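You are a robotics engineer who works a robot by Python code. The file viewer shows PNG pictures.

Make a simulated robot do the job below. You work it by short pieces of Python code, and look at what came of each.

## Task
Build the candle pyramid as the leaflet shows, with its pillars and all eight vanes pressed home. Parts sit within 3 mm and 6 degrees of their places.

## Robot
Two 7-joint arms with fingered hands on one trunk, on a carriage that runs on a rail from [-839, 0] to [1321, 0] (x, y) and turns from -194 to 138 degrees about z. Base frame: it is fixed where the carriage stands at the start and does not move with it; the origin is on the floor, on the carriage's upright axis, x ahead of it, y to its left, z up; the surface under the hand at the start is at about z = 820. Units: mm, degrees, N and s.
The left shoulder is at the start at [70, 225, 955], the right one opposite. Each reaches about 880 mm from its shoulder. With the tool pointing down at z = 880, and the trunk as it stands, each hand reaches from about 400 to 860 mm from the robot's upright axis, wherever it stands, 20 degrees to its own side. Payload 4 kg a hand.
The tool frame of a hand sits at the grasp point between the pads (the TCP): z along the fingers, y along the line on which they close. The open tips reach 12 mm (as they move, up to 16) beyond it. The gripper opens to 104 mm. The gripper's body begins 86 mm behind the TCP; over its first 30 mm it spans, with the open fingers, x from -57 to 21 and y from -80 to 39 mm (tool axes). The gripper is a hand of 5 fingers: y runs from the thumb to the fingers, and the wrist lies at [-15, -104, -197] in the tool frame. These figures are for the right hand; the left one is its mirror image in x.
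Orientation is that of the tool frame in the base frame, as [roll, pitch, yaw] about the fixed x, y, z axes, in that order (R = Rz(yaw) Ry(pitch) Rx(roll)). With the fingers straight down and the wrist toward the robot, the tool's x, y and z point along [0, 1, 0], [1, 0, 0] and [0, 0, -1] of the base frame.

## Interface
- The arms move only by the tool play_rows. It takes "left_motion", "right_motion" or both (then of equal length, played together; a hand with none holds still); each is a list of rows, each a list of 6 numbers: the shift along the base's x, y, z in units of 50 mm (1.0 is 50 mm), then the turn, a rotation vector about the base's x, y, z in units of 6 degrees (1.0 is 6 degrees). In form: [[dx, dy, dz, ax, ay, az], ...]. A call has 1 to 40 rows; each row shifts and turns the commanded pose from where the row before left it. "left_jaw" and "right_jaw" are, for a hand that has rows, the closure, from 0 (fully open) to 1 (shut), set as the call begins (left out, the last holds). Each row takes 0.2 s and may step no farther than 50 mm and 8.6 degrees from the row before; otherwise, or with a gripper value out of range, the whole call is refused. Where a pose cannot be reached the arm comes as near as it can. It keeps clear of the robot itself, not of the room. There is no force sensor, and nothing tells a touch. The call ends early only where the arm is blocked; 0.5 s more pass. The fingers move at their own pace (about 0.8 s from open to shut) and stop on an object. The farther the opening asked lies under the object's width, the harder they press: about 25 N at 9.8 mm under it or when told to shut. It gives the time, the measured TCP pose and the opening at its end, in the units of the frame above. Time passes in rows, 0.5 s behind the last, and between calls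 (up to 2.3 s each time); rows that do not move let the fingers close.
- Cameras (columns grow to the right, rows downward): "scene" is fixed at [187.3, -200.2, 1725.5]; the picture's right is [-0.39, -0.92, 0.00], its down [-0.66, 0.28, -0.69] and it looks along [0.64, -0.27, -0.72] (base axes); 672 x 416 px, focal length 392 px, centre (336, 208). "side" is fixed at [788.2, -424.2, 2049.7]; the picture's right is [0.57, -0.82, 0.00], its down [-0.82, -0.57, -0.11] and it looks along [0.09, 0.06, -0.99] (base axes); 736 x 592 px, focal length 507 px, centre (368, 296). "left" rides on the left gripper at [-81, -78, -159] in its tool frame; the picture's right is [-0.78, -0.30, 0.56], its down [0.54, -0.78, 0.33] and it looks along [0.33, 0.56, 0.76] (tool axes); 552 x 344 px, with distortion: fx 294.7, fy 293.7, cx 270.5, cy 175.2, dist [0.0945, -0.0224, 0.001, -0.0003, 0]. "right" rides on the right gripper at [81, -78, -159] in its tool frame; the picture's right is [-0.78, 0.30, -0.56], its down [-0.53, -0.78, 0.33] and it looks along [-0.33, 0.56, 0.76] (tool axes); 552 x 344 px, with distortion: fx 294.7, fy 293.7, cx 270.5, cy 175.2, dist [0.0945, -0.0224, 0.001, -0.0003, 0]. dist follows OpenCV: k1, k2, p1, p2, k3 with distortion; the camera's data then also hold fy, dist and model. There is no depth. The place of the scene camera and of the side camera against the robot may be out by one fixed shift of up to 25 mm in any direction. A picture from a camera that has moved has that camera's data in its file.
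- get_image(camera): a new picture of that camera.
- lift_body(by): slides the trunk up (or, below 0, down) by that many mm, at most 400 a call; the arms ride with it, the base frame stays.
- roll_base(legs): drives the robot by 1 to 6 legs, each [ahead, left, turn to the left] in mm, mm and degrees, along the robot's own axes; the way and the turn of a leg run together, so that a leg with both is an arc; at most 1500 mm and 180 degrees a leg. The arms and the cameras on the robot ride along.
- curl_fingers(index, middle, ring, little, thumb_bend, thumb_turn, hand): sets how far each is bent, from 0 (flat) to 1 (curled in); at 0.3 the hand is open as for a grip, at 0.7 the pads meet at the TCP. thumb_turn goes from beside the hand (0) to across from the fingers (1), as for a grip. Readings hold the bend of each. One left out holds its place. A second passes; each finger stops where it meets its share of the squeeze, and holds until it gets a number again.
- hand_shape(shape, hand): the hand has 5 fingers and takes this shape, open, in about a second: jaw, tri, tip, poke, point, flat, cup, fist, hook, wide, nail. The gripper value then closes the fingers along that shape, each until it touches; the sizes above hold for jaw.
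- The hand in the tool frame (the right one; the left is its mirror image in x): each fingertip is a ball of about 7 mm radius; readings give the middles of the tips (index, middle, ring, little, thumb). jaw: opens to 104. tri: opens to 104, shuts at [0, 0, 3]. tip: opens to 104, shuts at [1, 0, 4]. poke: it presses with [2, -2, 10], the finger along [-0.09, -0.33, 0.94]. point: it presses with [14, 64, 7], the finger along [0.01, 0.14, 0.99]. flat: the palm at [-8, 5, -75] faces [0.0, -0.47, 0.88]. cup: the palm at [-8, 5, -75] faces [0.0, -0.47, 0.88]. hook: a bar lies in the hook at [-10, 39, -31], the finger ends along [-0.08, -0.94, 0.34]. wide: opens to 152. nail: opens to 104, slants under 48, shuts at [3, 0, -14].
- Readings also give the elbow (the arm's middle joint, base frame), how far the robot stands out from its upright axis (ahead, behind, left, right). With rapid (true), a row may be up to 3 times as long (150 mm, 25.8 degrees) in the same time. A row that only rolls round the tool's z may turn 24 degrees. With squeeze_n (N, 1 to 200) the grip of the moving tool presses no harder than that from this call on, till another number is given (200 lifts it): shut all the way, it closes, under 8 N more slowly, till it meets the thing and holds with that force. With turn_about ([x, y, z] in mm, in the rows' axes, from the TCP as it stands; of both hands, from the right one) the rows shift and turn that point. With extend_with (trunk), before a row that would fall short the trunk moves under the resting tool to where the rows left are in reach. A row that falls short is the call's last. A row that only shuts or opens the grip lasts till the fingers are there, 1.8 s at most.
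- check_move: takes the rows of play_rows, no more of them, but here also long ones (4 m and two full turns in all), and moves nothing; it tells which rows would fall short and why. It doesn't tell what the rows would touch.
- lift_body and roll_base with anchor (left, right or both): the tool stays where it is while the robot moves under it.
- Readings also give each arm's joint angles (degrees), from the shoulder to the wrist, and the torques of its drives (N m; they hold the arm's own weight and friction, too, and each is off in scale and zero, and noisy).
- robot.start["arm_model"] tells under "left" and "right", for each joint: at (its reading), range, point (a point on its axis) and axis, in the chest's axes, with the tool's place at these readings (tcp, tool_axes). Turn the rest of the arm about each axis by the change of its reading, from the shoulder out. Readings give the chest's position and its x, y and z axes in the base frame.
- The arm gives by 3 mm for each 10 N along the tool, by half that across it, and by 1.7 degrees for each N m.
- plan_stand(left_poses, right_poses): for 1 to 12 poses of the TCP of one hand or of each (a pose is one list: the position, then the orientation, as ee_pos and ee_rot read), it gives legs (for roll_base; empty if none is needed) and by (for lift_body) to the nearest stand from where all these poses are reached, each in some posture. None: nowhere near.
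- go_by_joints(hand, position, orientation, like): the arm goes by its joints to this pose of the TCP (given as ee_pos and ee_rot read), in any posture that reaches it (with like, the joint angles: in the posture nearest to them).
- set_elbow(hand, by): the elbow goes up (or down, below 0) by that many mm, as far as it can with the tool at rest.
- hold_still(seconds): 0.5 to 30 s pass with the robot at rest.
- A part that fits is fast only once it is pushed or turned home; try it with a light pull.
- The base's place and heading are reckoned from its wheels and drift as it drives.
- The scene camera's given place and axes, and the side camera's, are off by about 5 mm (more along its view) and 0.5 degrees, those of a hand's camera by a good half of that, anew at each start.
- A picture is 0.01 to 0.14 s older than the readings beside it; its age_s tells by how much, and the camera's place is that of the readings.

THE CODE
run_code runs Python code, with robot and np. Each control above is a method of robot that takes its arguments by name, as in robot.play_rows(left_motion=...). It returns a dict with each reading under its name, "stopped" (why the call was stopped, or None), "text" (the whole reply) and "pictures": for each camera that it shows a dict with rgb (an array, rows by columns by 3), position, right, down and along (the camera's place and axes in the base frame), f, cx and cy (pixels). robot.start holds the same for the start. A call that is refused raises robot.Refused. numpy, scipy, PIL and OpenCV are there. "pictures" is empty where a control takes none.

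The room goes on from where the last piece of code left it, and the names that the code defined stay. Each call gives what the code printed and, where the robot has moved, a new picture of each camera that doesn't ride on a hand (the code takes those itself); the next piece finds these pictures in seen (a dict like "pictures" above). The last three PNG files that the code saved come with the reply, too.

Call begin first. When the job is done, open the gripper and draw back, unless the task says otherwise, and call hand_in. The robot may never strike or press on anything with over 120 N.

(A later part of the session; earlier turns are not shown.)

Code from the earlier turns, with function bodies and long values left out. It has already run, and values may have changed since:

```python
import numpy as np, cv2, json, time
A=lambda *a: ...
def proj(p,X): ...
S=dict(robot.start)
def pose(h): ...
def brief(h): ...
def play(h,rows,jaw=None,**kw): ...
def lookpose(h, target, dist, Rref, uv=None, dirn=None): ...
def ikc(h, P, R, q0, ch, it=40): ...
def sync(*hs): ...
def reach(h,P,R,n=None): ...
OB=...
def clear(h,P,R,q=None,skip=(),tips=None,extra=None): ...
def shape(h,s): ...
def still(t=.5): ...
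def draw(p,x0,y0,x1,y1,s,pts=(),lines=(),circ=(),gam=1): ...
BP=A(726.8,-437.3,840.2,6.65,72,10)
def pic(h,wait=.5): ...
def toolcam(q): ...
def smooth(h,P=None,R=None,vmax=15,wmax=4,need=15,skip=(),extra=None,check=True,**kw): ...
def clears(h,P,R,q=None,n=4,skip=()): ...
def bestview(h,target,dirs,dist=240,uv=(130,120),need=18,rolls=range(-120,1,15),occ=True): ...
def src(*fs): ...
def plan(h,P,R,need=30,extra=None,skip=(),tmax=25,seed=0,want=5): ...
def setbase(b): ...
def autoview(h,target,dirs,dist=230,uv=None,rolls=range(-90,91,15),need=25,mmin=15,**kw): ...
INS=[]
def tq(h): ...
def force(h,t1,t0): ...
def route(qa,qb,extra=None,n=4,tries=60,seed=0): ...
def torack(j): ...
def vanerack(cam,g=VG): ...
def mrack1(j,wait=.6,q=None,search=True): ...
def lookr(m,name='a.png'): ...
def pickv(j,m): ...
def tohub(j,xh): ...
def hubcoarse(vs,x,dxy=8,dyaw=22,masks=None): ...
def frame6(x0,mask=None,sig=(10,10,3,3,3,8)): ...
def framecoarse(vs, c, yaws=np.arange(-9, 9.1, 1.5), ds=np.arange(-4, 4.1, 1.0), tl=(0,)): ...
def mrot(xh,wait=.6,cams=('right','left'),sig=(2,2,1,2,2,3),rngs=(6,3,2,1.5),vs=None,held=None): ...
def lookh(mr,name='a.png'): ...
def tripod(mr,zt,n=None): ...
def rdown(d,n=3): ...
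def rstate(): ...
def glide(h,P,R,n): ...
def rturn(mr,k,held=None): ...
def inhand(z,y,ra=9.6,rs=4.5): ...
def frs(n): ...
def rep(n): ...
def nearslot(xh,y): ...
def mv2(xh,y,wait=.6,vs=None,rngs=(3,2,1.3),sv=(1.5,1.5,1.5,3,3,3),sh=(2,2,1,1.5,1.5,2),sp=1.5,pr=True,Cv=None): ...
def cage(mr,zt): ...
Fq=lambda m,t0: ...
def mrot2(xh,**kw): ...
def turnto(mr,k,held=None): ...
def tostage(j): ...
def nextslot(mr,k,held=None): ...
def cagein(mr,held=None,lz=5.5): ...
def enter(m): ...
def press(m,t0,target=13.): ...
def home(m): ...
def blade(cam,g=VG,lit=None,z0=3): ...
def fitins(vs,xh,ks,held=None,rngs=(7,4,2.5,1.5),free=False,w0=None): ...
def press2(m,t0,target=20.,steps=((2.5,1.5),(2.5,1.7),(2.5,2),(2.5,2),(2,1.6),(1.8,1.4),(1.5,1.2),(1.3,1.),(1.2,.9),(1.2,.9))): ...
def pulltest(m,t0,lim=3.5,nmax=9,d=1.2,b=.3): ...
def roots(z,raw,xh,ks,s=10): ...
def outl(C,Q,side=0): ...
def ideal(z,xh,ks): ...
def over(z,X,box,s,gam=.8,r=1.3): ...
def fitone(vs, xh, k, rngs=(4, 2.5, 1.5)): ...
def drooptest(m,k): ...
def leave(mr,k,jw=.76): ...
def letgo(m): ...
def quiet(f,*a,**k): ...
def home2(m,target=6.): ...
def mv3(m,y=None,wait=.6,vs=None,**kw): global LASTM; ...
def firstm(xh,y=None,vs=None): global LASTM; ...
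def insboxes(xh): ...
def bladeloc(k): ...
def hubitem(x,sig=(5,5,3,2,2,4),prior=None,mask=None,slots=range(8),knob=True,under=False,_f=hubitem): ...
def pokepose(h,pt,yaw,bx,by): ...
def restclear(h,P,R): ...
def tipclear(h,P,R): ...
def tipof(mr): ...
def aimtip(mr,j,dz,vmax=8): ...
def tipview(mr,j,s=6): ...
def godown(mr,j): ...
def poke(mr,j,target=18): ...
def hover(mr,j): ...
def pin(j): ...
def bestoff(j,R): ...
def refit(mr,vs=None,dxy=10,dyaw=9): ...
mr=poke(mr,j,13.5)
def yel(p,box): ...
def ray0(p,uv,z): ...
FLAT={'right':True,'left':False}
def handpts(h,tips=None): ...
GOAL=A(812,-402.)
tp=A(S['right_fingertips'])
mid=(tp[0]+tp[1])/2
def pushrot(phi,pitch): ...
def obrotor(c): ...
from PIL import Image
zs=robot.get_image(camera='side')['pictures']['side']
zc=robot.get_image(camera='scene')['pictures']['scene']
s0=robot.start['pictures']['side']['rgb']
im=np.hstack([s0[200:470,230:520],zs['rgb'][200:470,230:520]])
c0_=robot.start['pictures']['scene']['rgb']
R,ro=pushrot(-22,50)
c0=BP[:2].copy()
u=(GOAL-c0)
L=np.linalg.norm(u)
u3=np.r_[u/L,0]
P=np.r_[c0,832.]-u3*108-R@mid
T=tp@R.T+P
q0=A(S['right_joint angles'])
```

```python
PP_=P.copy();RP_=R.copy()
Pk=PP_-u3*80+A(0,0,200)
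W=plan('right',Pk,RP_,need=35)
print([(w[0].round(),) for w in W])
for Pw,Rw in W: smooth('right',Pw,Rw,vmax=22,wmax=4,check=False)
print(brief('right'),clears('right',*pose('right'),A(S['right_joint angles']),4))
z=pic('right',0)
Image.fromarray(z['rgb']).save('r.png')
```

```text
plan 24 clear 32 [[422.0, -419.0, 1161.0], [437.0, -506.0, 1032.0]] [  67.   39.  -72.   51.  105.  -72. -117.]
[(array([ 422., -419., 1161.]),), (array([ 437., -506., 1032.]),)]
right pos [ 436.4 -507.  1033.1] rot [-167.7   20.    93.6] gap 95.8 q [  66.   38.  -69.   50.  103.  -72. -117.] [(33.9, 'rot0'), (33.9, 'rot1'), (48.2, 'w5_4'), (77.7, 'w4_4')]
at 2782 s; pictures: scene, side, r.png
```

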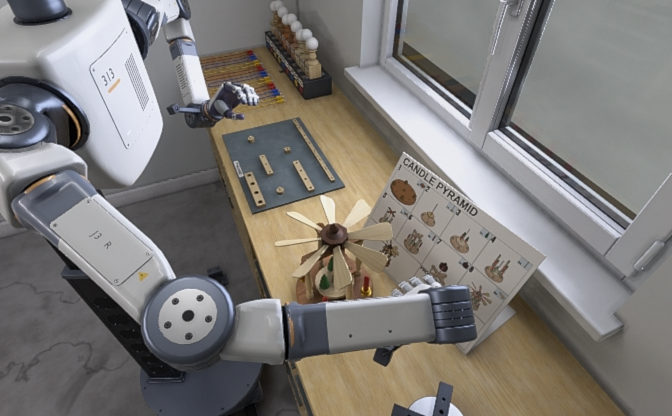

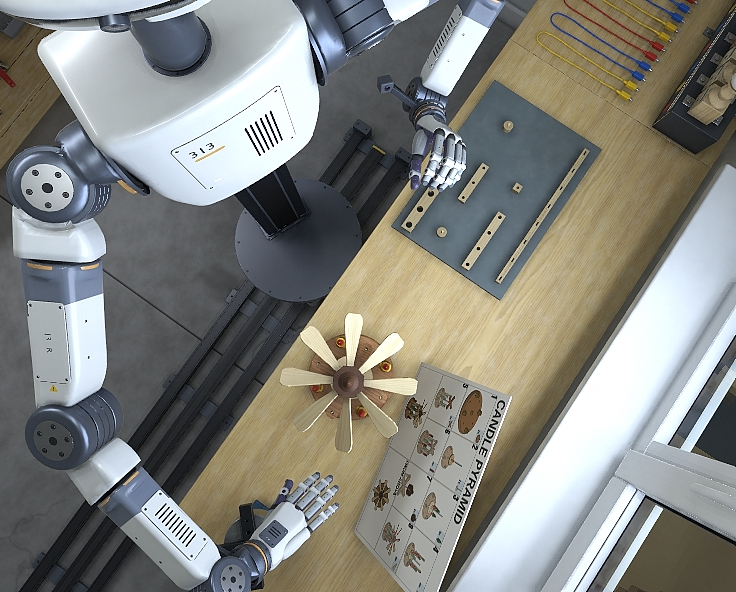

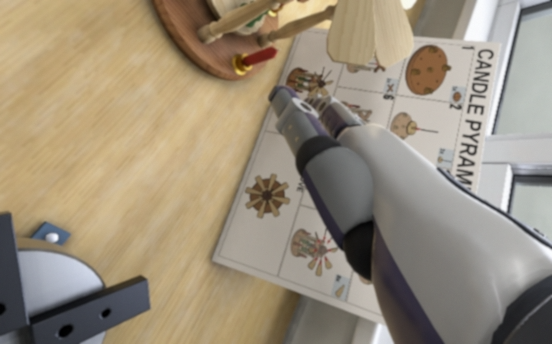

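```python
for back,up in((75,140),(62,90),(42,55),(25,25)):
    Pk=PP_-u3*back+A(0,0,up)
    smooth('right',Pk,RP_,vmax=15,wmax=4,need=20)
    print(back,up,brief('right'),clears('right',*pose('right'),A(S['right_joint angles']),3))
still(.6)
z=pic('right',0)
p,r_=pose('right');T=A(S['right_fingertips'])
print(T, p)
th=np.radians(np.arange(0,360,3))
X=np.vstack([np.c_[BP[0]+100*np.cos(th),BP[1]+100*np.sin(th),np.full_like(th,zz)] for zz in(820.3,840.2)])
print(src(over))
Image.fromarray(z['rgb']).resize((1104,688),Image.LANCZOS).save('r.png')
```

```text
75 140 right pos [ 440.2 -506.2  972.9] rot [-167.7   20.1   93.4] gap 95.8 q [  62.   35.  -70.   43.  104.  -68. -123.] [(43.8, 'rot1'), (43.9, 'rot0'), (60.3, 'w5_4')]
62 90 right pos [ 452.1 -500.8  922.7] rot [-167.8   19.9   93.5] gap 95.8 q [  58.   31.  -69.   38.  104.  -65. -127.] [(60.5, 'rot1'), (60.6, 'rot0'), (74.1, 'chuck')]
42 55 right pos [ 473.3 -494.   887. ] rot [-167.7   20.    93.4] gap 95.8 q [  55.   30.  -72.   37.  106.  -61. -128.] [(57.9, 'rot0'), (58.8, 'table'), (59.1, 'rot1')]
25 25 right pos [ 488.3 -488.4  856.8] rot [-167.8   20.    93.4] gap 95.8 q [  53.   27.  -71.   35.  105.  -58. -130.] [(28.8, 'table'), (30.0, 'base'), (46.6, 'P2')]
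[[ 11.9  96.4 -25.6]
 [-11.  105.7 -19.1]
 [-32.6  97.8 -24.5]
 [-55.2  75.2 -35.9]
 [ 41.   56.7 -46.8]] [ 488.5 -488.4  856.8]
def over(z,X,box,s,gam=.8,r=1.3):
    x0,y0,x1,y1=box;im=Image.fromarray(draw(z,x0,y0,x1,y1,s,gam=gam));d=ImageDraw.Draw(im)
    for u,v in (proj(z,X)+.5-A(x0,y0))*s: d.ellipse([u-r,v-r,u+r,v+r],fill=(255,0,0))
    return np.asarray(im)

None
at 2788 s; pictures: scene, side, r.png
```

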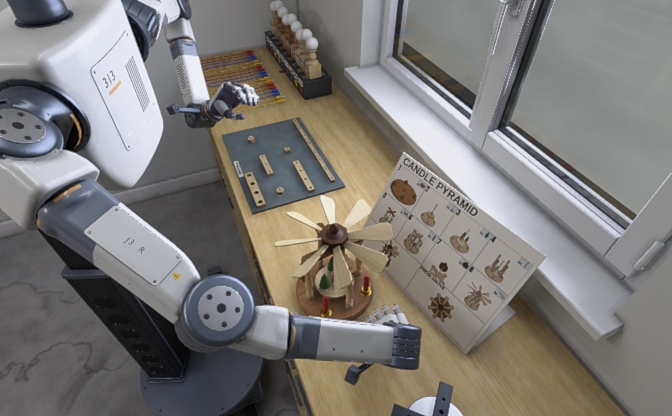

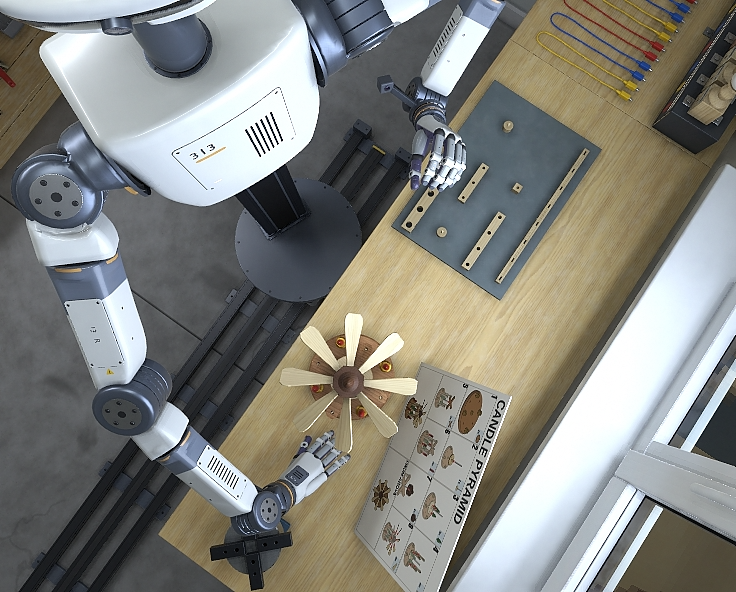

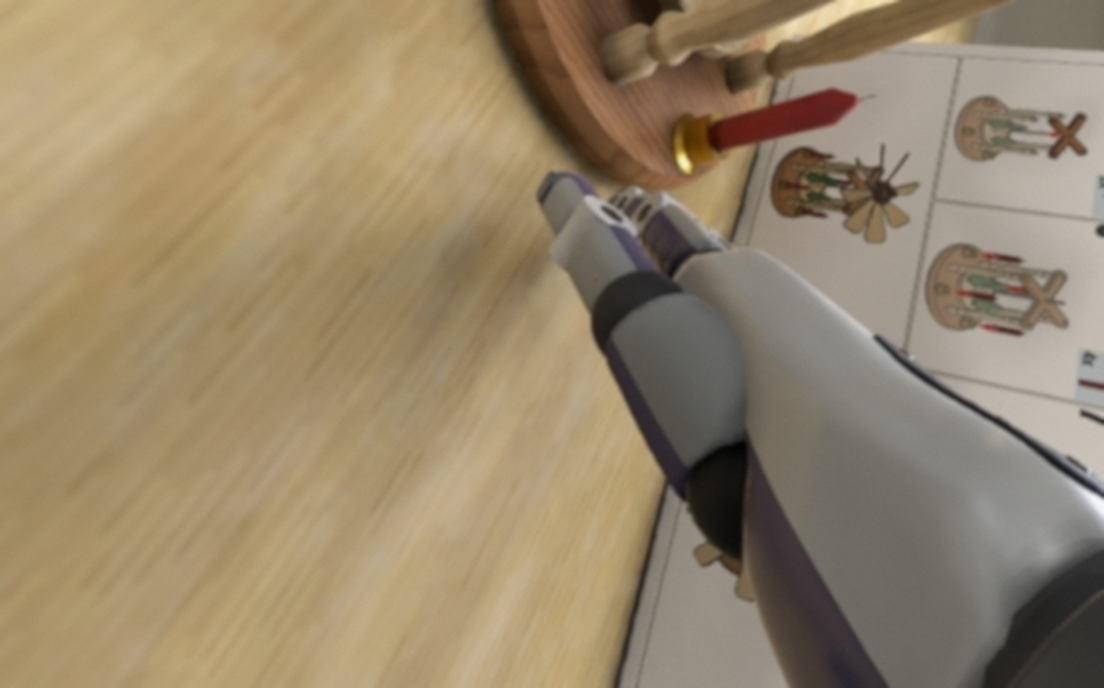

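```python
t0=tq('right')
smooth('right',PP_-u3*14+A(0,0,8),RP_,vmax=8,check=False)
smooth('right',PP_-u3*10+A(0,0,0),RP_,vmax=4,check=False)
still(.6)
print(brief('right'),force('right',tq('right'),t0).round(1))
z=pic('right',0)
p,r_=pose('right');T=A(S['right_fingertips'])@r_.T+p
print(T.round(1))
Image.fromarray(over(z,np.vstack([X,T]),(220,0,460,150),5,r=1.5)).save('r.png')
```

```text
right pos [ 503.3 -482.1  832.4] rot [-167.8   20.    93.4] gap 95.8 q [  50.   25.  -70.   34.  105.  -56. -132.] [ 0.4 -0.8 -1.1]
[[ 602.  -463.4  832.7]
 [ 611.1 -487.3  832.7]
 [ 605.6 -505.6  846.6]
 [ 586.9 -522.5  869.3]
 [ 565.5 -428.2  850.1]]
at 2791 s; pictures: scene, side, r.png
```

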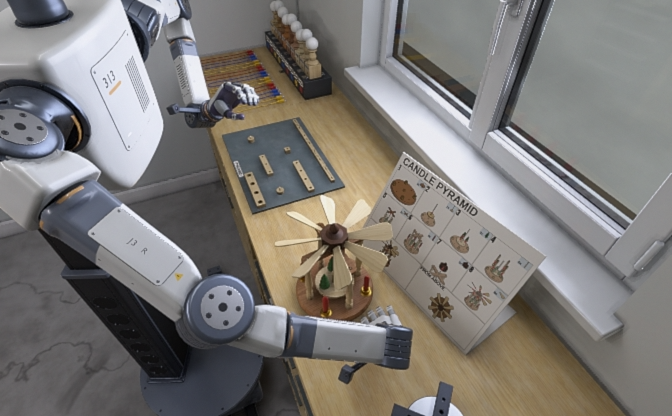

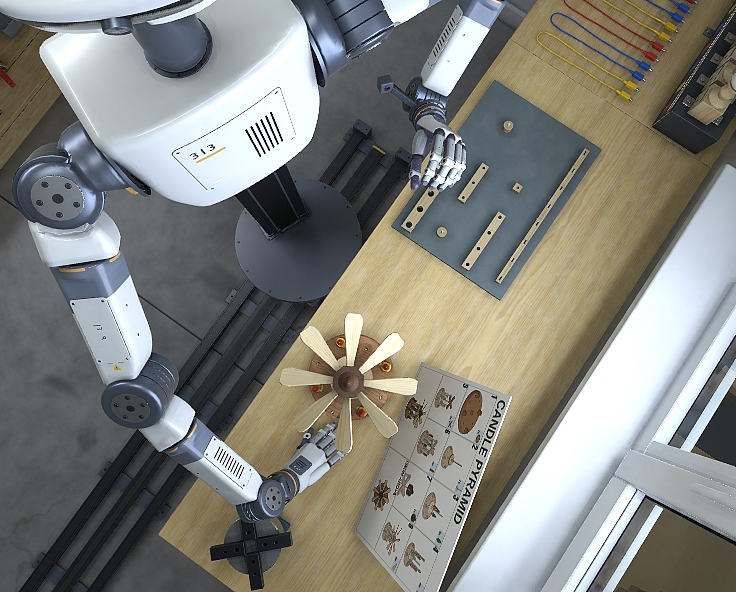

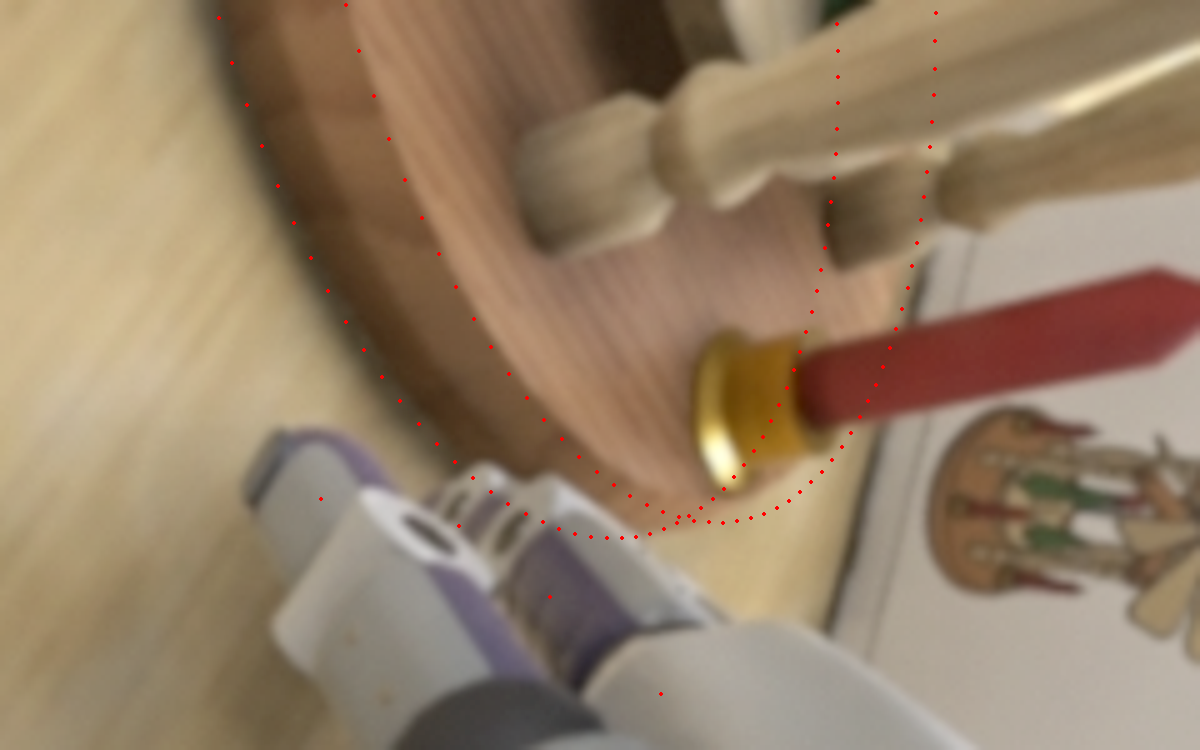

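```python
t0=tq('right');z0=z
glide('right',PP_+u3*15+A(0,0,-.7),RP_,20)
still(.5)
print(brief('right'),force('right',tq('right'),t0).round(1))
z=pic('right',0)
p,r_=pose('right');T=A(S['right_fingertips'])@r_.T+p
print(T.round(1))
Image.fromarray(over(z,np.vstack([X+u3*15,T]),(220,0,460,150),5,r=1.5)).save('r.png')
```

```text
right pos [ 524.5 -474.6  830.6] rot [-167.5   20.1   93.5] gap 0.0 q [  48.   29.  -71.   44.  102.  -53. -125.] [2.  2.5 1. ]
[[ 619.3 -458.2  827. ]
 [ 632.5 -478.9  829.5]
 [ 626.9 -498.1  844.4]
 [ 608.3 -514.9  867.2]
 [ 586.8 -420.7  847.9]]
at 2796 s; pictures: scene, side, r.png
```

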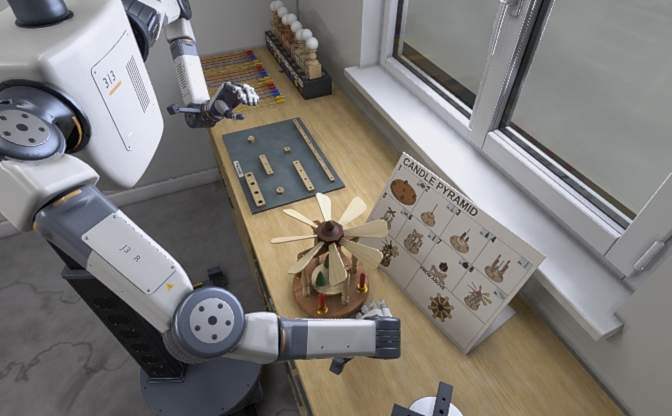

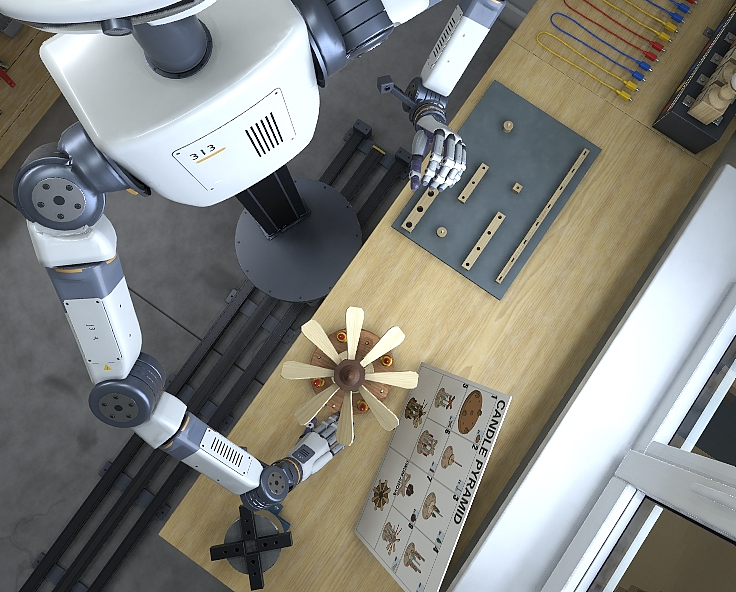

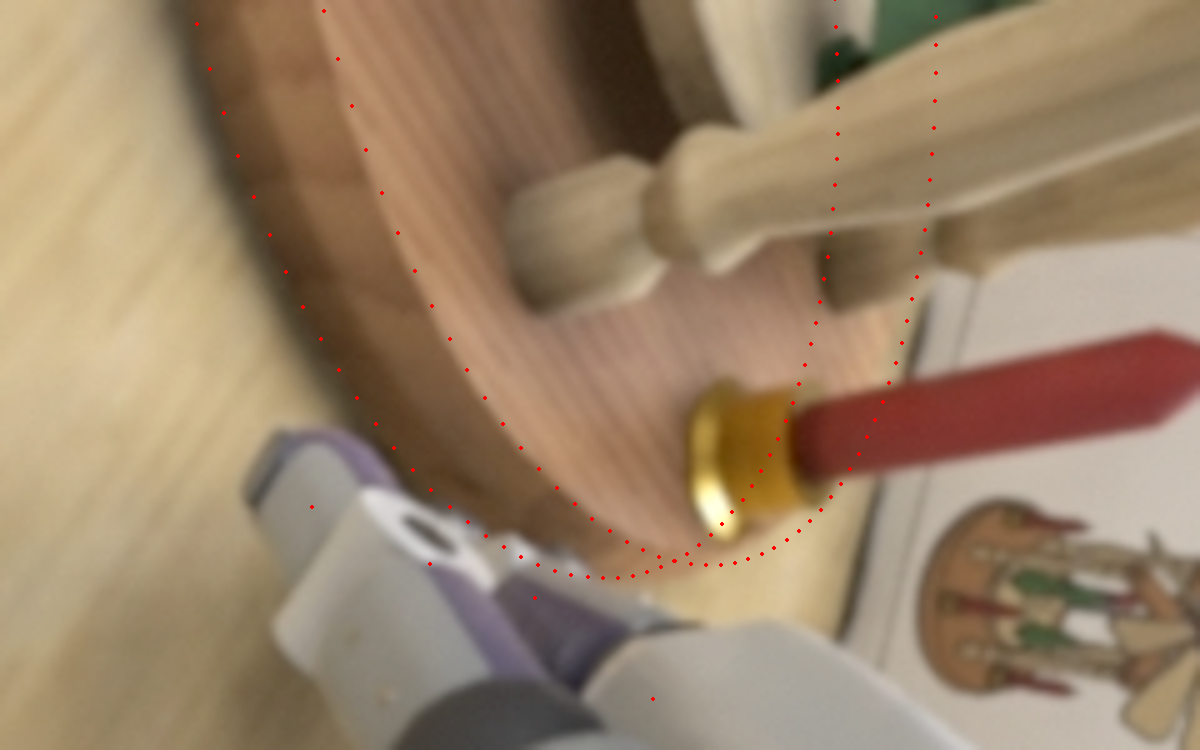

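```python
print(S['right_bend'],S['right_shape'],A(S['right_fingertips']).round(1))
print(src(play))
```

```text
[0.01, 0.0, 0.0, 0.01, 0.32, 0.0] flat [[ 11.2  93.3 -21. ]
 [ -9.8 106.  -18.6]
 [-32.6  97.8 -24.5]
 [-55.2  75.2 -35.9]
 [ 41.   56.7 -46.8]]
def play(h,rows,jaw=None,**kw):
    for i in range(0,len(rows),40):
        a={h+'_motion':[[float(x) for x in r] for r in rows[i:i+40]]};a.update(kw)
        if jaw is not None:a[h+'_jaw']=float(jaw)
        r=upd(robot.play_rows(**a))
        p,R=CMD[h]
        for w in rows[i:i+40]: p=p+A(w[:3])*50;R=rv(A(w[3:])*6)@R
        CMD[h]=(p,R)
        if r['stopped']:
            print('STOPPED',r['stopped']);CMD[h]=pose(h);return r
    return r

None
at 2796 s; pictures: none, as the robot has not moved
```

```python
def hubxy(zs,guess):
    # centroid of the dark-brown hub in the side picture -> displacement on the plane z=1040
    im=zs['rgb'].astype(float);u,v=guess
    yy,xx=np.mgrid[0:im.shape[0],0:im.shape[1]]
    for it in range(4):
        m=((xx-u)**2+(yy-v)**2<19**2)&(im.sum(2)<300)&(im[...,0]>im[...,2]+5)
        u,v=xx[m].mean(),yy[m].mean()
    d=A(zs['along'])+A(zs['right'])*(u-zs['cx'])/zs['f']+A(zs['down'])*(v-zs['cy'])/zs['f']
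    p=A(zs['position']);return (p+d*(1040-p[2])/d[2])[:2],(u,v)
h0,uv0=hubxy(zs,(347,382));print(h0,uv0)
def step(s,n=22,dz=0.):
    global uvh
    glide('right',PP_+u3*s+A(0,0,dz),RP_,n);still(.5)
    z=pic('right',0);zz=robot.get_image(camera='side')['pictures']['side']
    p,r_=pose('right');T=A(S['right_fingertips'])@r_.T+p
    g=proj(zz,A([[*(h0+u3[:2]*s),1040.]]))[0] if False else A(uv0)+A(u3@A(zz['right']),u3@A(zz['down']))*s/1.98
    h,uv=hubxy(zz,g);d=h-h0
    print(brief('right'),force('right',tq('right'),t0).round(1),'shift',d.round(1),'along',round(d@u3[:2],1),'across',round(np.cross(u3[:2],d),1));print(T.round(1)[:2],S['right_bend'])
    Image.fromarray(over(z,np.vstack([X+np.r_[d,0],T]),(180,0,500,200),4,r=1.5)).save('r.png')
    return d
d=step(40,dz=.3)
```

```text
[ 711.73 -425.3 ] (np.float64(346.2152466367713), np.float64(382.5908071748879))
Traceback (most recent call last):
  File "code408", line 22, in <module>
    d=step(40,dz=.3)
  File "code408", line 19, in step
    print(brief('right'),force('right',tq('right'),t0).round(1),'shift',d.round(1),'along',round(d@u3[:2],1),'across',round(np.cross(u3[:2],d),1));print(T.round(1)[:2],S['right_bend'])
                                                                                                                      ~~~~~^^^^^^^^^^^^^^^^^^^^^^
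TypeError: type numpy.ndarray doesn't define __round__ method
at 2802 s; pictures: scene, side
```

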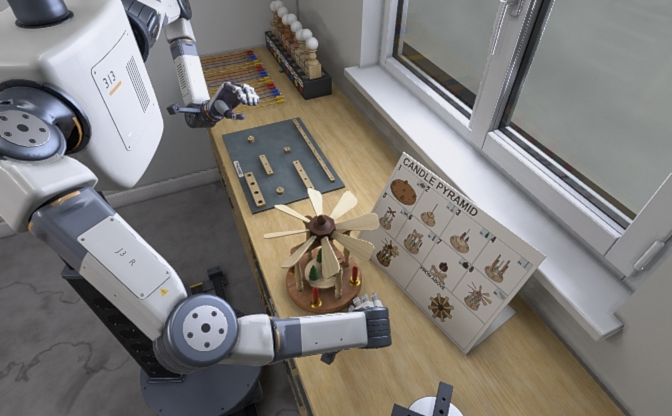

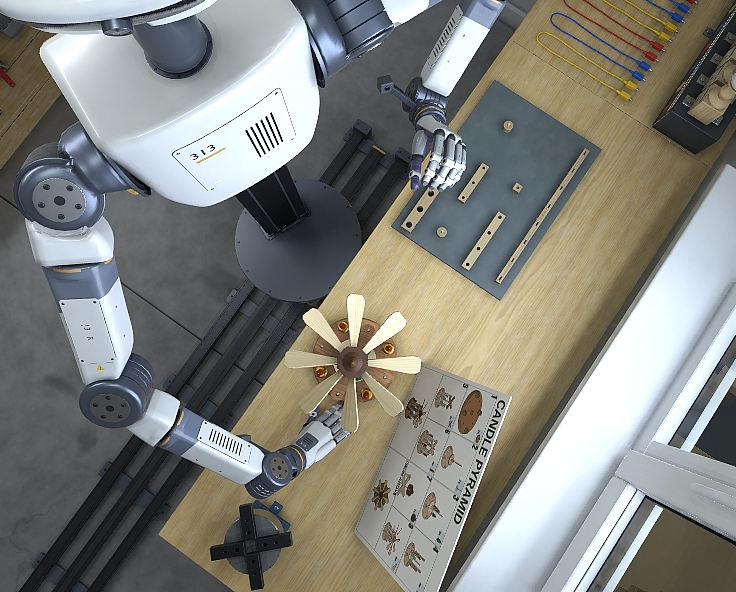

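```python
def look(s):
    z=pic('right',0);zz=robot.get_image(camera='side')['pictures']['side']
    p,r_=pose('right');T=A(S['right_fingertips'])@r_.T+p
    g=A(uv0)+A(u3@A(zz['right']),u3@A(zz['down']))*s/1.98
    h,uv=hubxy(zz,g);d=h-h0
    print(brief('right'),force('right',tq('right'),t0).round(1),'shift',d.round(1),'along %.1f across %.1f'%(d@u3[:2],u3[0]*d[1]-u3[1]*d[0]));print(T.round(1)[:2],S['right_bend'])
    Image.fromarray(over(z,np.vstack([X+np.r_[d,0],T]),(180,0,500,200),4,r=1.5)).save('r.png')
    return d
d=look(40)
```

```text
right pos [ 548.6 -466.2  831.8] rot [-167.9   20.1   93.4] gap 0.0 q [  48.   31.  -75.   52.  101.  -49. -118.] [ 3.   2.4 -0.1] shift [36.6 15.1] along 39.6 across 1.9
[[ 643.8 -450.   829.2]
 [ 657.7 -471.   832.6]] [0.01, 0.0, 0.0, 0.01, 0.32, 0.0]
at 2802 s; pictures: r.png
```

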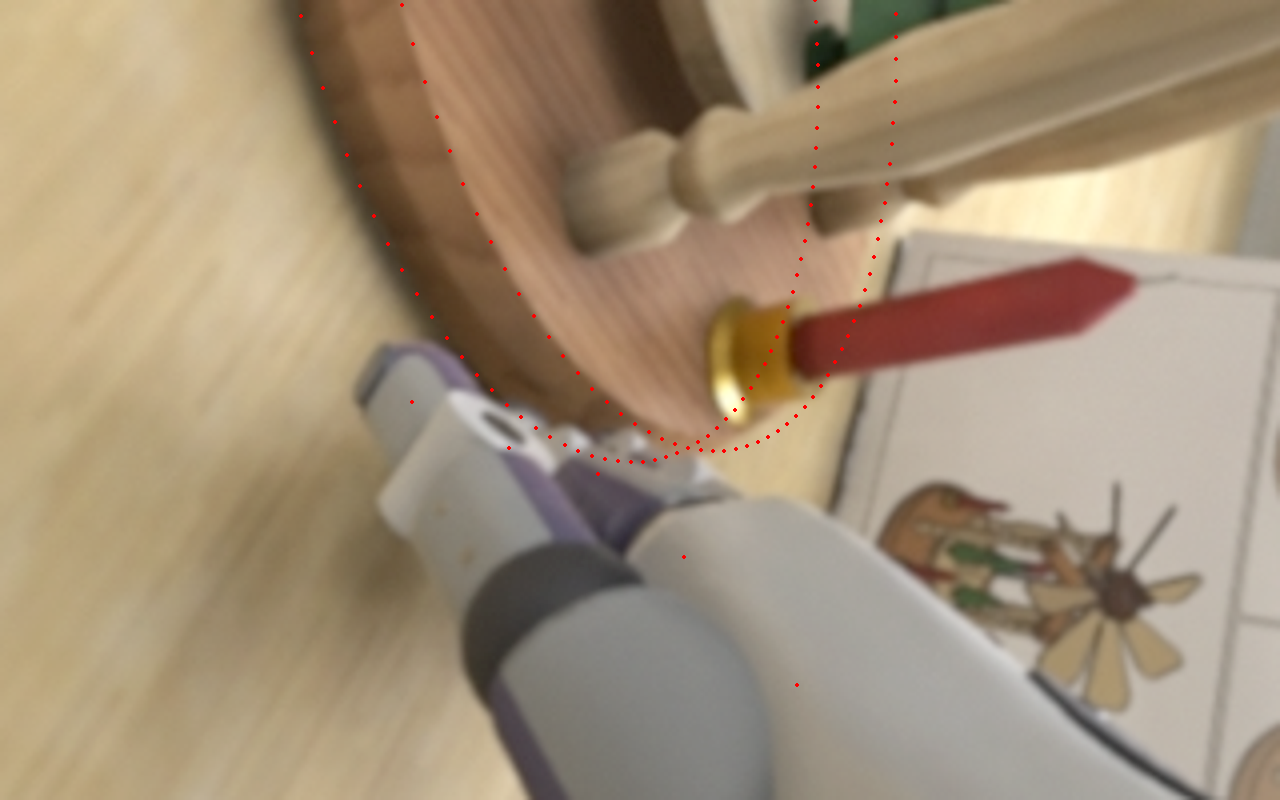

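```python
for s in (70,100):
    obrotor(c0+u3[:2]*s)
    qq,m=ikc('right',PP_+u3*s,RP_,A(S['right_joint angles']),None)
    print(s,[c for c in clears('right',PP_+u3*s,RP_,qq,60) if c[1].startswith('rot')][:1])
    glide('right',PP_+u3*s+A(0,0,.5),RP_,26);still(.5)
    d=look(s)
    if abs(u3[0]*d[1]-u3[1]*d[0])>6 or abs(d@u3[:2]-s)>5: print('halt');break
```

```text
70 [(55.5, 'rot0')]
right pos [ 576.1 -456.8  833.3] rot [-167.8   20.3   93.2] gap 0.0 q [  46.   33.  -76.   59.   97.  -46. -111.] [3.2 2.9 0. ] shift [62.1 27.2] along 67.6 across 4.7
[[ 671.7 -440.3  830.8]
 [ 683.8 -461.1  834.3]] [0.0, 0.0, 0.0, 0.01, 0.32, 0.0]
100 [(55.5, 'rot0')]
right pos [ 605.6 -446.1  833.5] rot [-168.    20.2   93.4] gap 96.1 q [  46.   34.  -78.   66.   93.  -44. -104.] [ 3.5  1.9 -1.4] shift [89.4 40.8] along 97.9 across 8.4
[[ 703.  -428.5  832.8]
 [ 713.8 -450.9  834. ]] [0.01, 0.0, 0.0, 0.01, 0.32, 0.0]
halt
at 2814 s; pictures: scene, side, r.png
```

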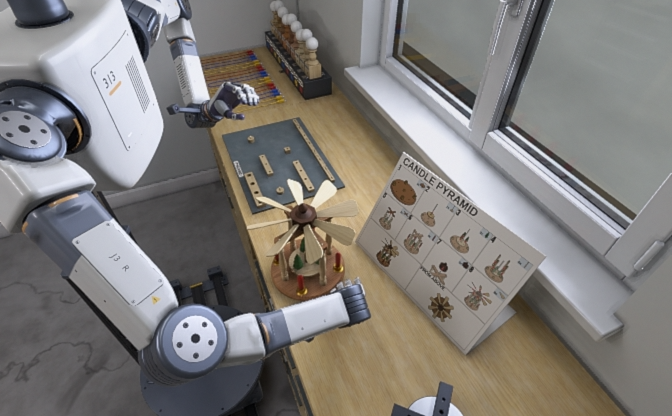

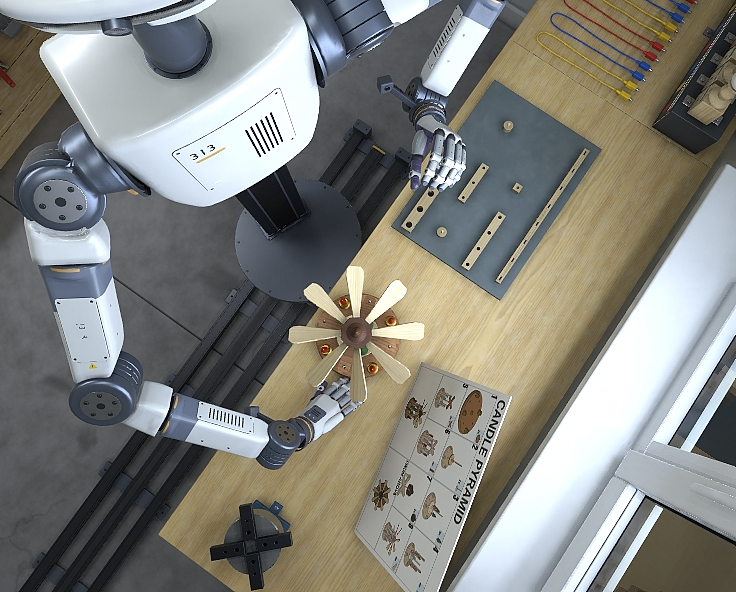

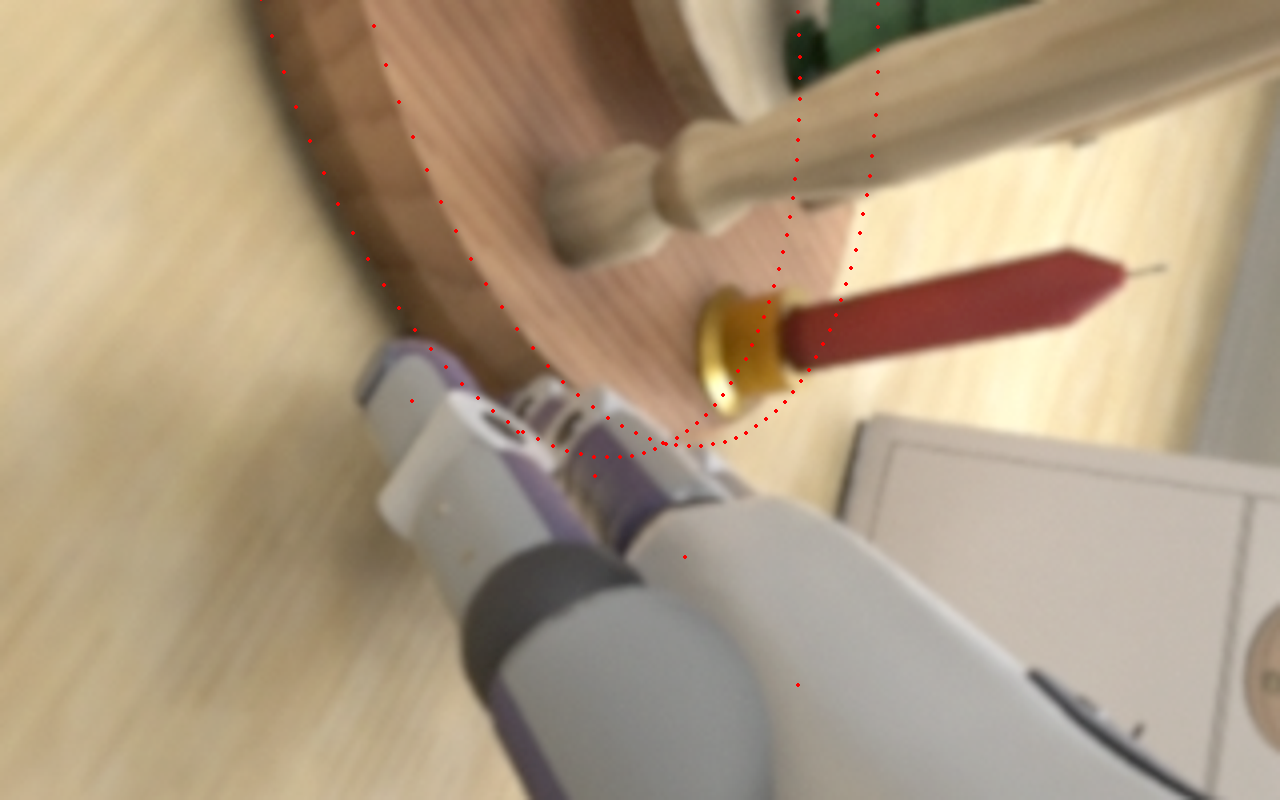

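```python
b=BP.copy();b[:2]=c0+d;b[3]+=3;setbase(b);obrotor(b[:2])
for k in list(OB):
    if k.startswith('w') and '_' in k: del OB[k]
print(clears('right',*pose('right'),A(S['right_joint angles']),8))
glide('right',PP_+u3*80+A(0,0,3),RP_,8)
sync('right')
smooth('right',PP_+u3*30+A(0,0,35),RP_,vmax=12,need=10)
smooth('right',PP_-u3*10+A(0,0,90),RP_,vmax=15,need=25)
smooth('right',PP_-u3*20+A(0,0,200),RP_,vmax=20,need=35)
print(brief('right'),clears('right',*pose('right'),A(S['right_joint angles']),4))
```

```text
[(0.5, 'base'), (4.5, 'table'), (21.6, 'P2'), (25.9, 'cup2'), (28.1, 'PP2'), (31.9, 'K2'), (50.5, 'tt'), (52.5, 'rot0')]
right pos [ 493.8 -485.  1033.2] rot [-167.7   20.1   93.6] gap 0.0 q [  63.   44.  -71.   70.  101.  -66. -104.] [(70.8, 'rot0'), (70.9, 'rot1'), (91.0, 'hub'), (91.1, 'hub3')]
at 2822 s; pictures: scene, side
```

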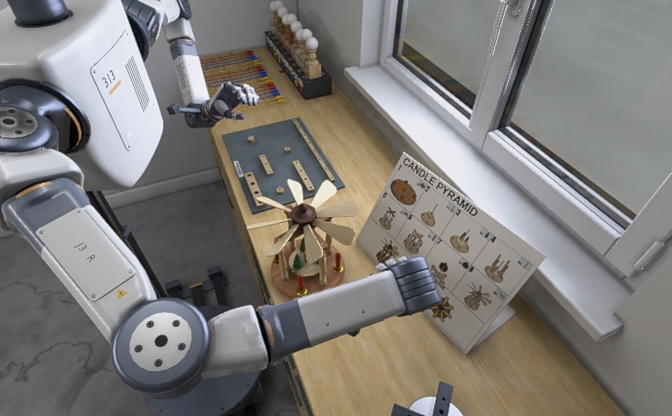

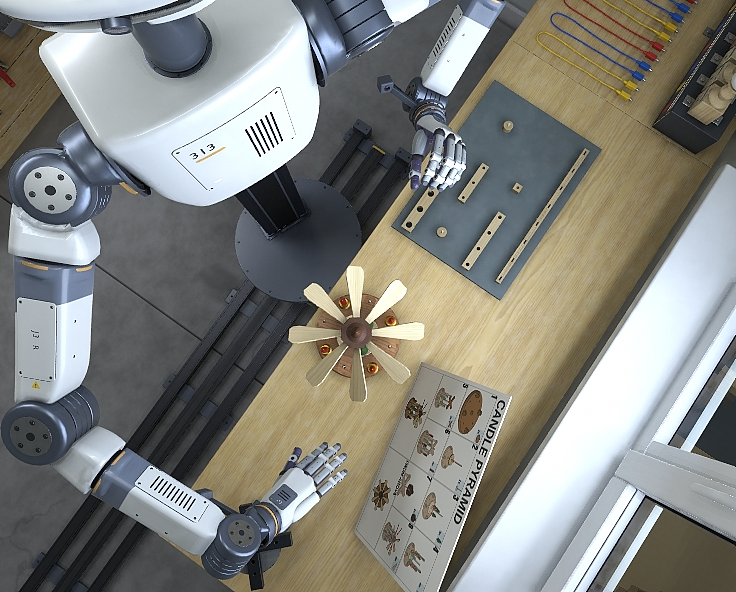

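```python
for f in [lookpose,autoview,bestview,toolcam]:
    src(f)
print(pose('left'),S['left_joint angles'],S['left_shape'])
zl=pic('left',0);zr=pic('right',0)
Image.fromarray(np.hstack([zl['rgb'],zr['rgb']])).save('r.png')
```

```text
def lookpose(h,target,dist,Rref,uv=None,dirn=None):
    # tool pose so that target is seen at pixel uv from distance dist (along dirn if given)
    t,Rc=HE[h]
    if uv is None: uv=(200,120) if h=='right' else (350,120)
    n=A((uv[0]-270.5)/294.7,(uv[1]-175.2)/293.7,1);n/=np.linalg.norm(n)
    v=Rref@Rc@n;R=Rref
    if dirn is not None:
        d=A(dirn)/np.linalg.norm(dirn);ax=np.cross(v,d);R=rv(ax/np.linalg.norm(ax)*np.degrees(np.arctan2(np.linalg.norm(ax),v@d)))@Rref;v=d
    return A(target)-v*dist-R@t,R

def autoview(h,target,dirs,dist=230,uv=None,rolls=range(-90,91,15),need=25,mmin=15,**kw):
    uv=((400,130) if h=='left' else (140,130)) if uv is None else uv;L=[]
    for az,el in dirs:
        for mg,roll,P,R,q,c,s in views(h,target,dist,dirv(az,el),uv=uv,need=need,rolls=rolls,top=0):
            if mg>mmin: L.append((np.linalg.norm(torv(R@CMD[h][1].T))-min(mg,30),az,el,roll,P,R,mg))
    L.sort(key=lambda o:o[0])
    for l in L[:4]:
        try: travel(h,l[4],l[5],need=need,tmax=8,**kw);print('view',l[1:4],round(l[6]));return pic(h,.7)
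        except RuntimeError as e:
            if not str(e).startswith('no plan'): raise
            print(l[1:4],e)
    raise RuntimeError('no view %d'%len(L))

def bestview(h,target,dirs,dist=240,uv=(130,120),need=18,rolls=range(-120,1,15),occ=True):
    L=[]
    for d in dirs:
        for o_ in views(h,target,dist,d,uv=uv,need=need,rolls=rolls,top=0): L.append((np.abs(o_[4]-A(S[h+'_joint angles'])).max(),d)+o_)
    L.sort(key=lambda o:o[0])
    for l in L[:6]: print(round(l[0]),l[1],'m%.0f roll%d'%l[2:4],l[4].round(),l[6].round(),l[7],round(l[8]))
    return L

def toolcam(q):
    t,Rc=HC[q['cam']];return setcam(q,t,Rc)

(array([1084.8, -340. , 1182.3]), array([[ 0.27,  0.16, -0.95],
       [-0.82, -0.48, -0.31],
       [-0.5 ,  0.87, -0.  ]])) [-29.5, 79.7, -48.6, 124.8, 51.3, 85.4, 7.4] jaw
at 2822 s; pictures: r.png
```

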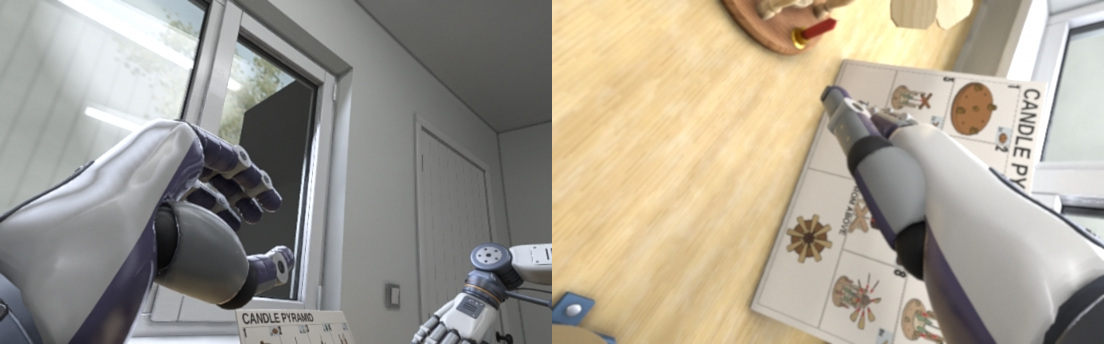

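```python
shape('right','jaw');FLAT['right']=False;sync('right');sync('left')
for k in('hub','hub2','knob','hub3','hub4'): print(k,OB[k][:2] if len(OB[k])>2 else OB[k])
OB['top']=('o',A(BP[0],BP[1],1050.),np.eye(3),A(40,40,35.))
tg=A(BP[0],BP[1],985.)
zr=autoview('right',tg,[(170,20),(160,25),(180,20),(150,20),(170,30)],dist=400,uv=(150,130),need=50,vmax=22,wmax=4)
zl=autoview('left',tg,[(10,20),(20,25),(0,20),(30,20),(10,30)],dist=400,uv=(390,130),need=50,vmax=22,wmax=4)
zr=pic('right',0)
Image.fromarray(np.vstack([zr['rgb'],zl['rgb']])).resize((1104,1376),Image.LANCZOS).save('r.png')
```

```text
hub ('o', array([ 718.45, -434.91, 1032.89]))
hub2 ('o', array([ 718.45, -434.91, 1032.89]))
knob ('o', array([ 711.72, -429.79, 1062.5 ]))
hub3 ('o', array([ 718.45, -434.91, 1032.89]))
hub4 ('o', array([ 718.45, -434.91, 1032.89]))
right pos [ 614.6 -447.2 1128.2] rot [152.8  26.4  92.4] gap 97.1 q [  56.   46.  -60.   75.  134.  -79. -116.] (np.float64(69.7), 'knob')
view (170, 30, -30) 31
left pos [1049.7 -423.6 1006.9] rot [145.2  28.2 -65. ] gap 25.6 q [ -3.  78. -50. 111.  28.  26.  47.] (np.float64(81.3), 'rot0')
view (10, 20, -30) 32
at 2836 s; pictures: scene, side, r.png
```

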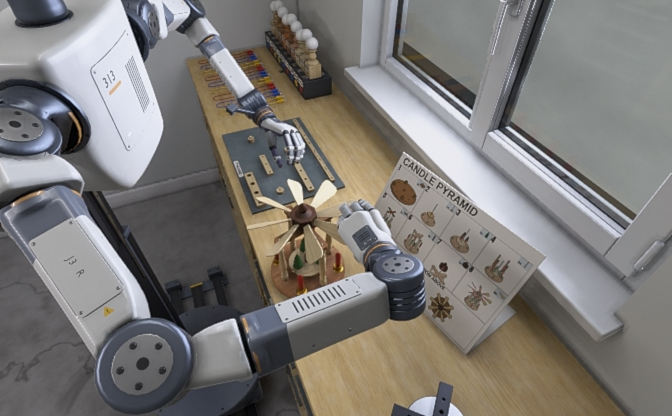

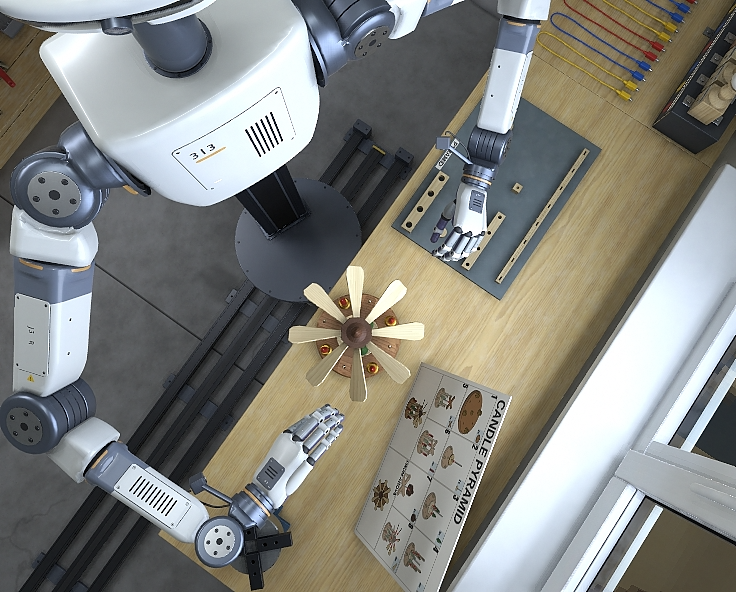

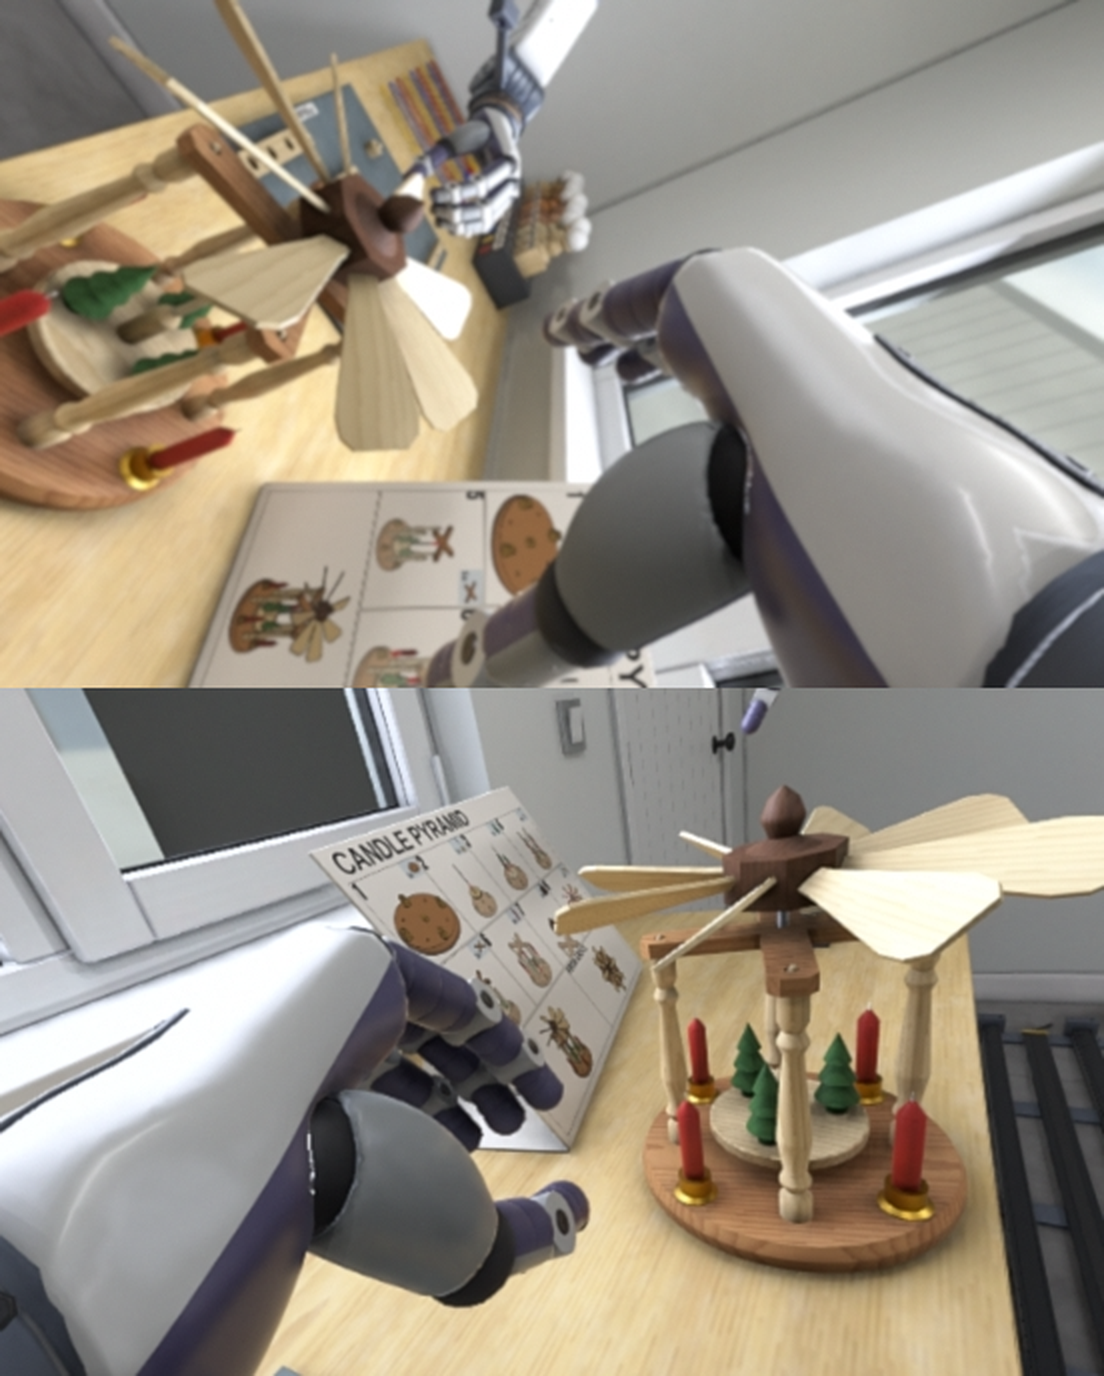

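```python
mr=refit(mr,dxy=8,dyaw=13.5)
vs=mr.vs
for k in range(8): print(k,[(round(float(s),1),float(a),float(b)) for s,a,b in fitone(vs,mr.x,k)[:3]])
i1=over(vs[0],ideal(vs[0],mr.x,INS),(30,0,260,240),5,r=1.2)
i2=over(vs[1],ideal(vs[1],mr.x,INS),(265,35,552,160),5,r=1.2)
Image.fromarray(i1).save('o1.png');Image.fromarray(i2).save('o2.png')
Image.fromarray(draw(vs[1],310,100,500,295,6,gam=.8)).save('o3.png')
```

```text
[[45.56 -2.    3.    6.  ]
 [45.54 -2.    2.    6.  ]
 [45.54 -1.    2.    6.  ]]
base [ 805.5  -391.98   13.42] hub [ 806.3 -392.2 1046.5   -0.1    0.1 -368.2] ['115/222', '114/187', '162/280', '277/365']
hub [ 806.3 -392.2 1046.5   -0.1    0.1 -368.1] top in tool [ 79.5 146.4 133.7] ['116/222', '115/187', '165/283', '277/366'] D [[1.8, -0.8, 1.0], [-1.7, 0.8, 0.9]] yaw 13.4
0 [(38.6, -2.0, 1.0), (38.2, -2.0, 2.0), (38.0, -2.0, 3.0)]
1 [(46.7, 0.0, 0.0), (44.5, -1.0, 0.0), (42.7, -1.0, -1.0)]
2 [(38.3, -1.0, -1.0), (37.9, 0.0, 0.0), (36.8, -1.0, 0.0)]
3 [(48.8, -1.0, -1.0), (47.5, -1.0, 0.0), (46.3, -1.0, -2.0)]
4 [(42.4, 0.0, 1.0), (40.9, 0.0, 0.0), (37.7, 0.0, 2.0)]
5 [(22.8, -2.0, -4.0), (22.7, -2.0, -6.0), (22.6, -2.0, -5.0)]
6 [(51.9, 0.0, 0.0), (51.2, -1.0, -1.0), (49.0, -1.0, 0.0)]
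7 [(65.7, 0.0, 0.0), (65.0, -1.0, -1.0), (63.3, 0.0, 1.0)]
at 2839 s; pictures: scene, side, o1.png, o2.png, o3.png
```

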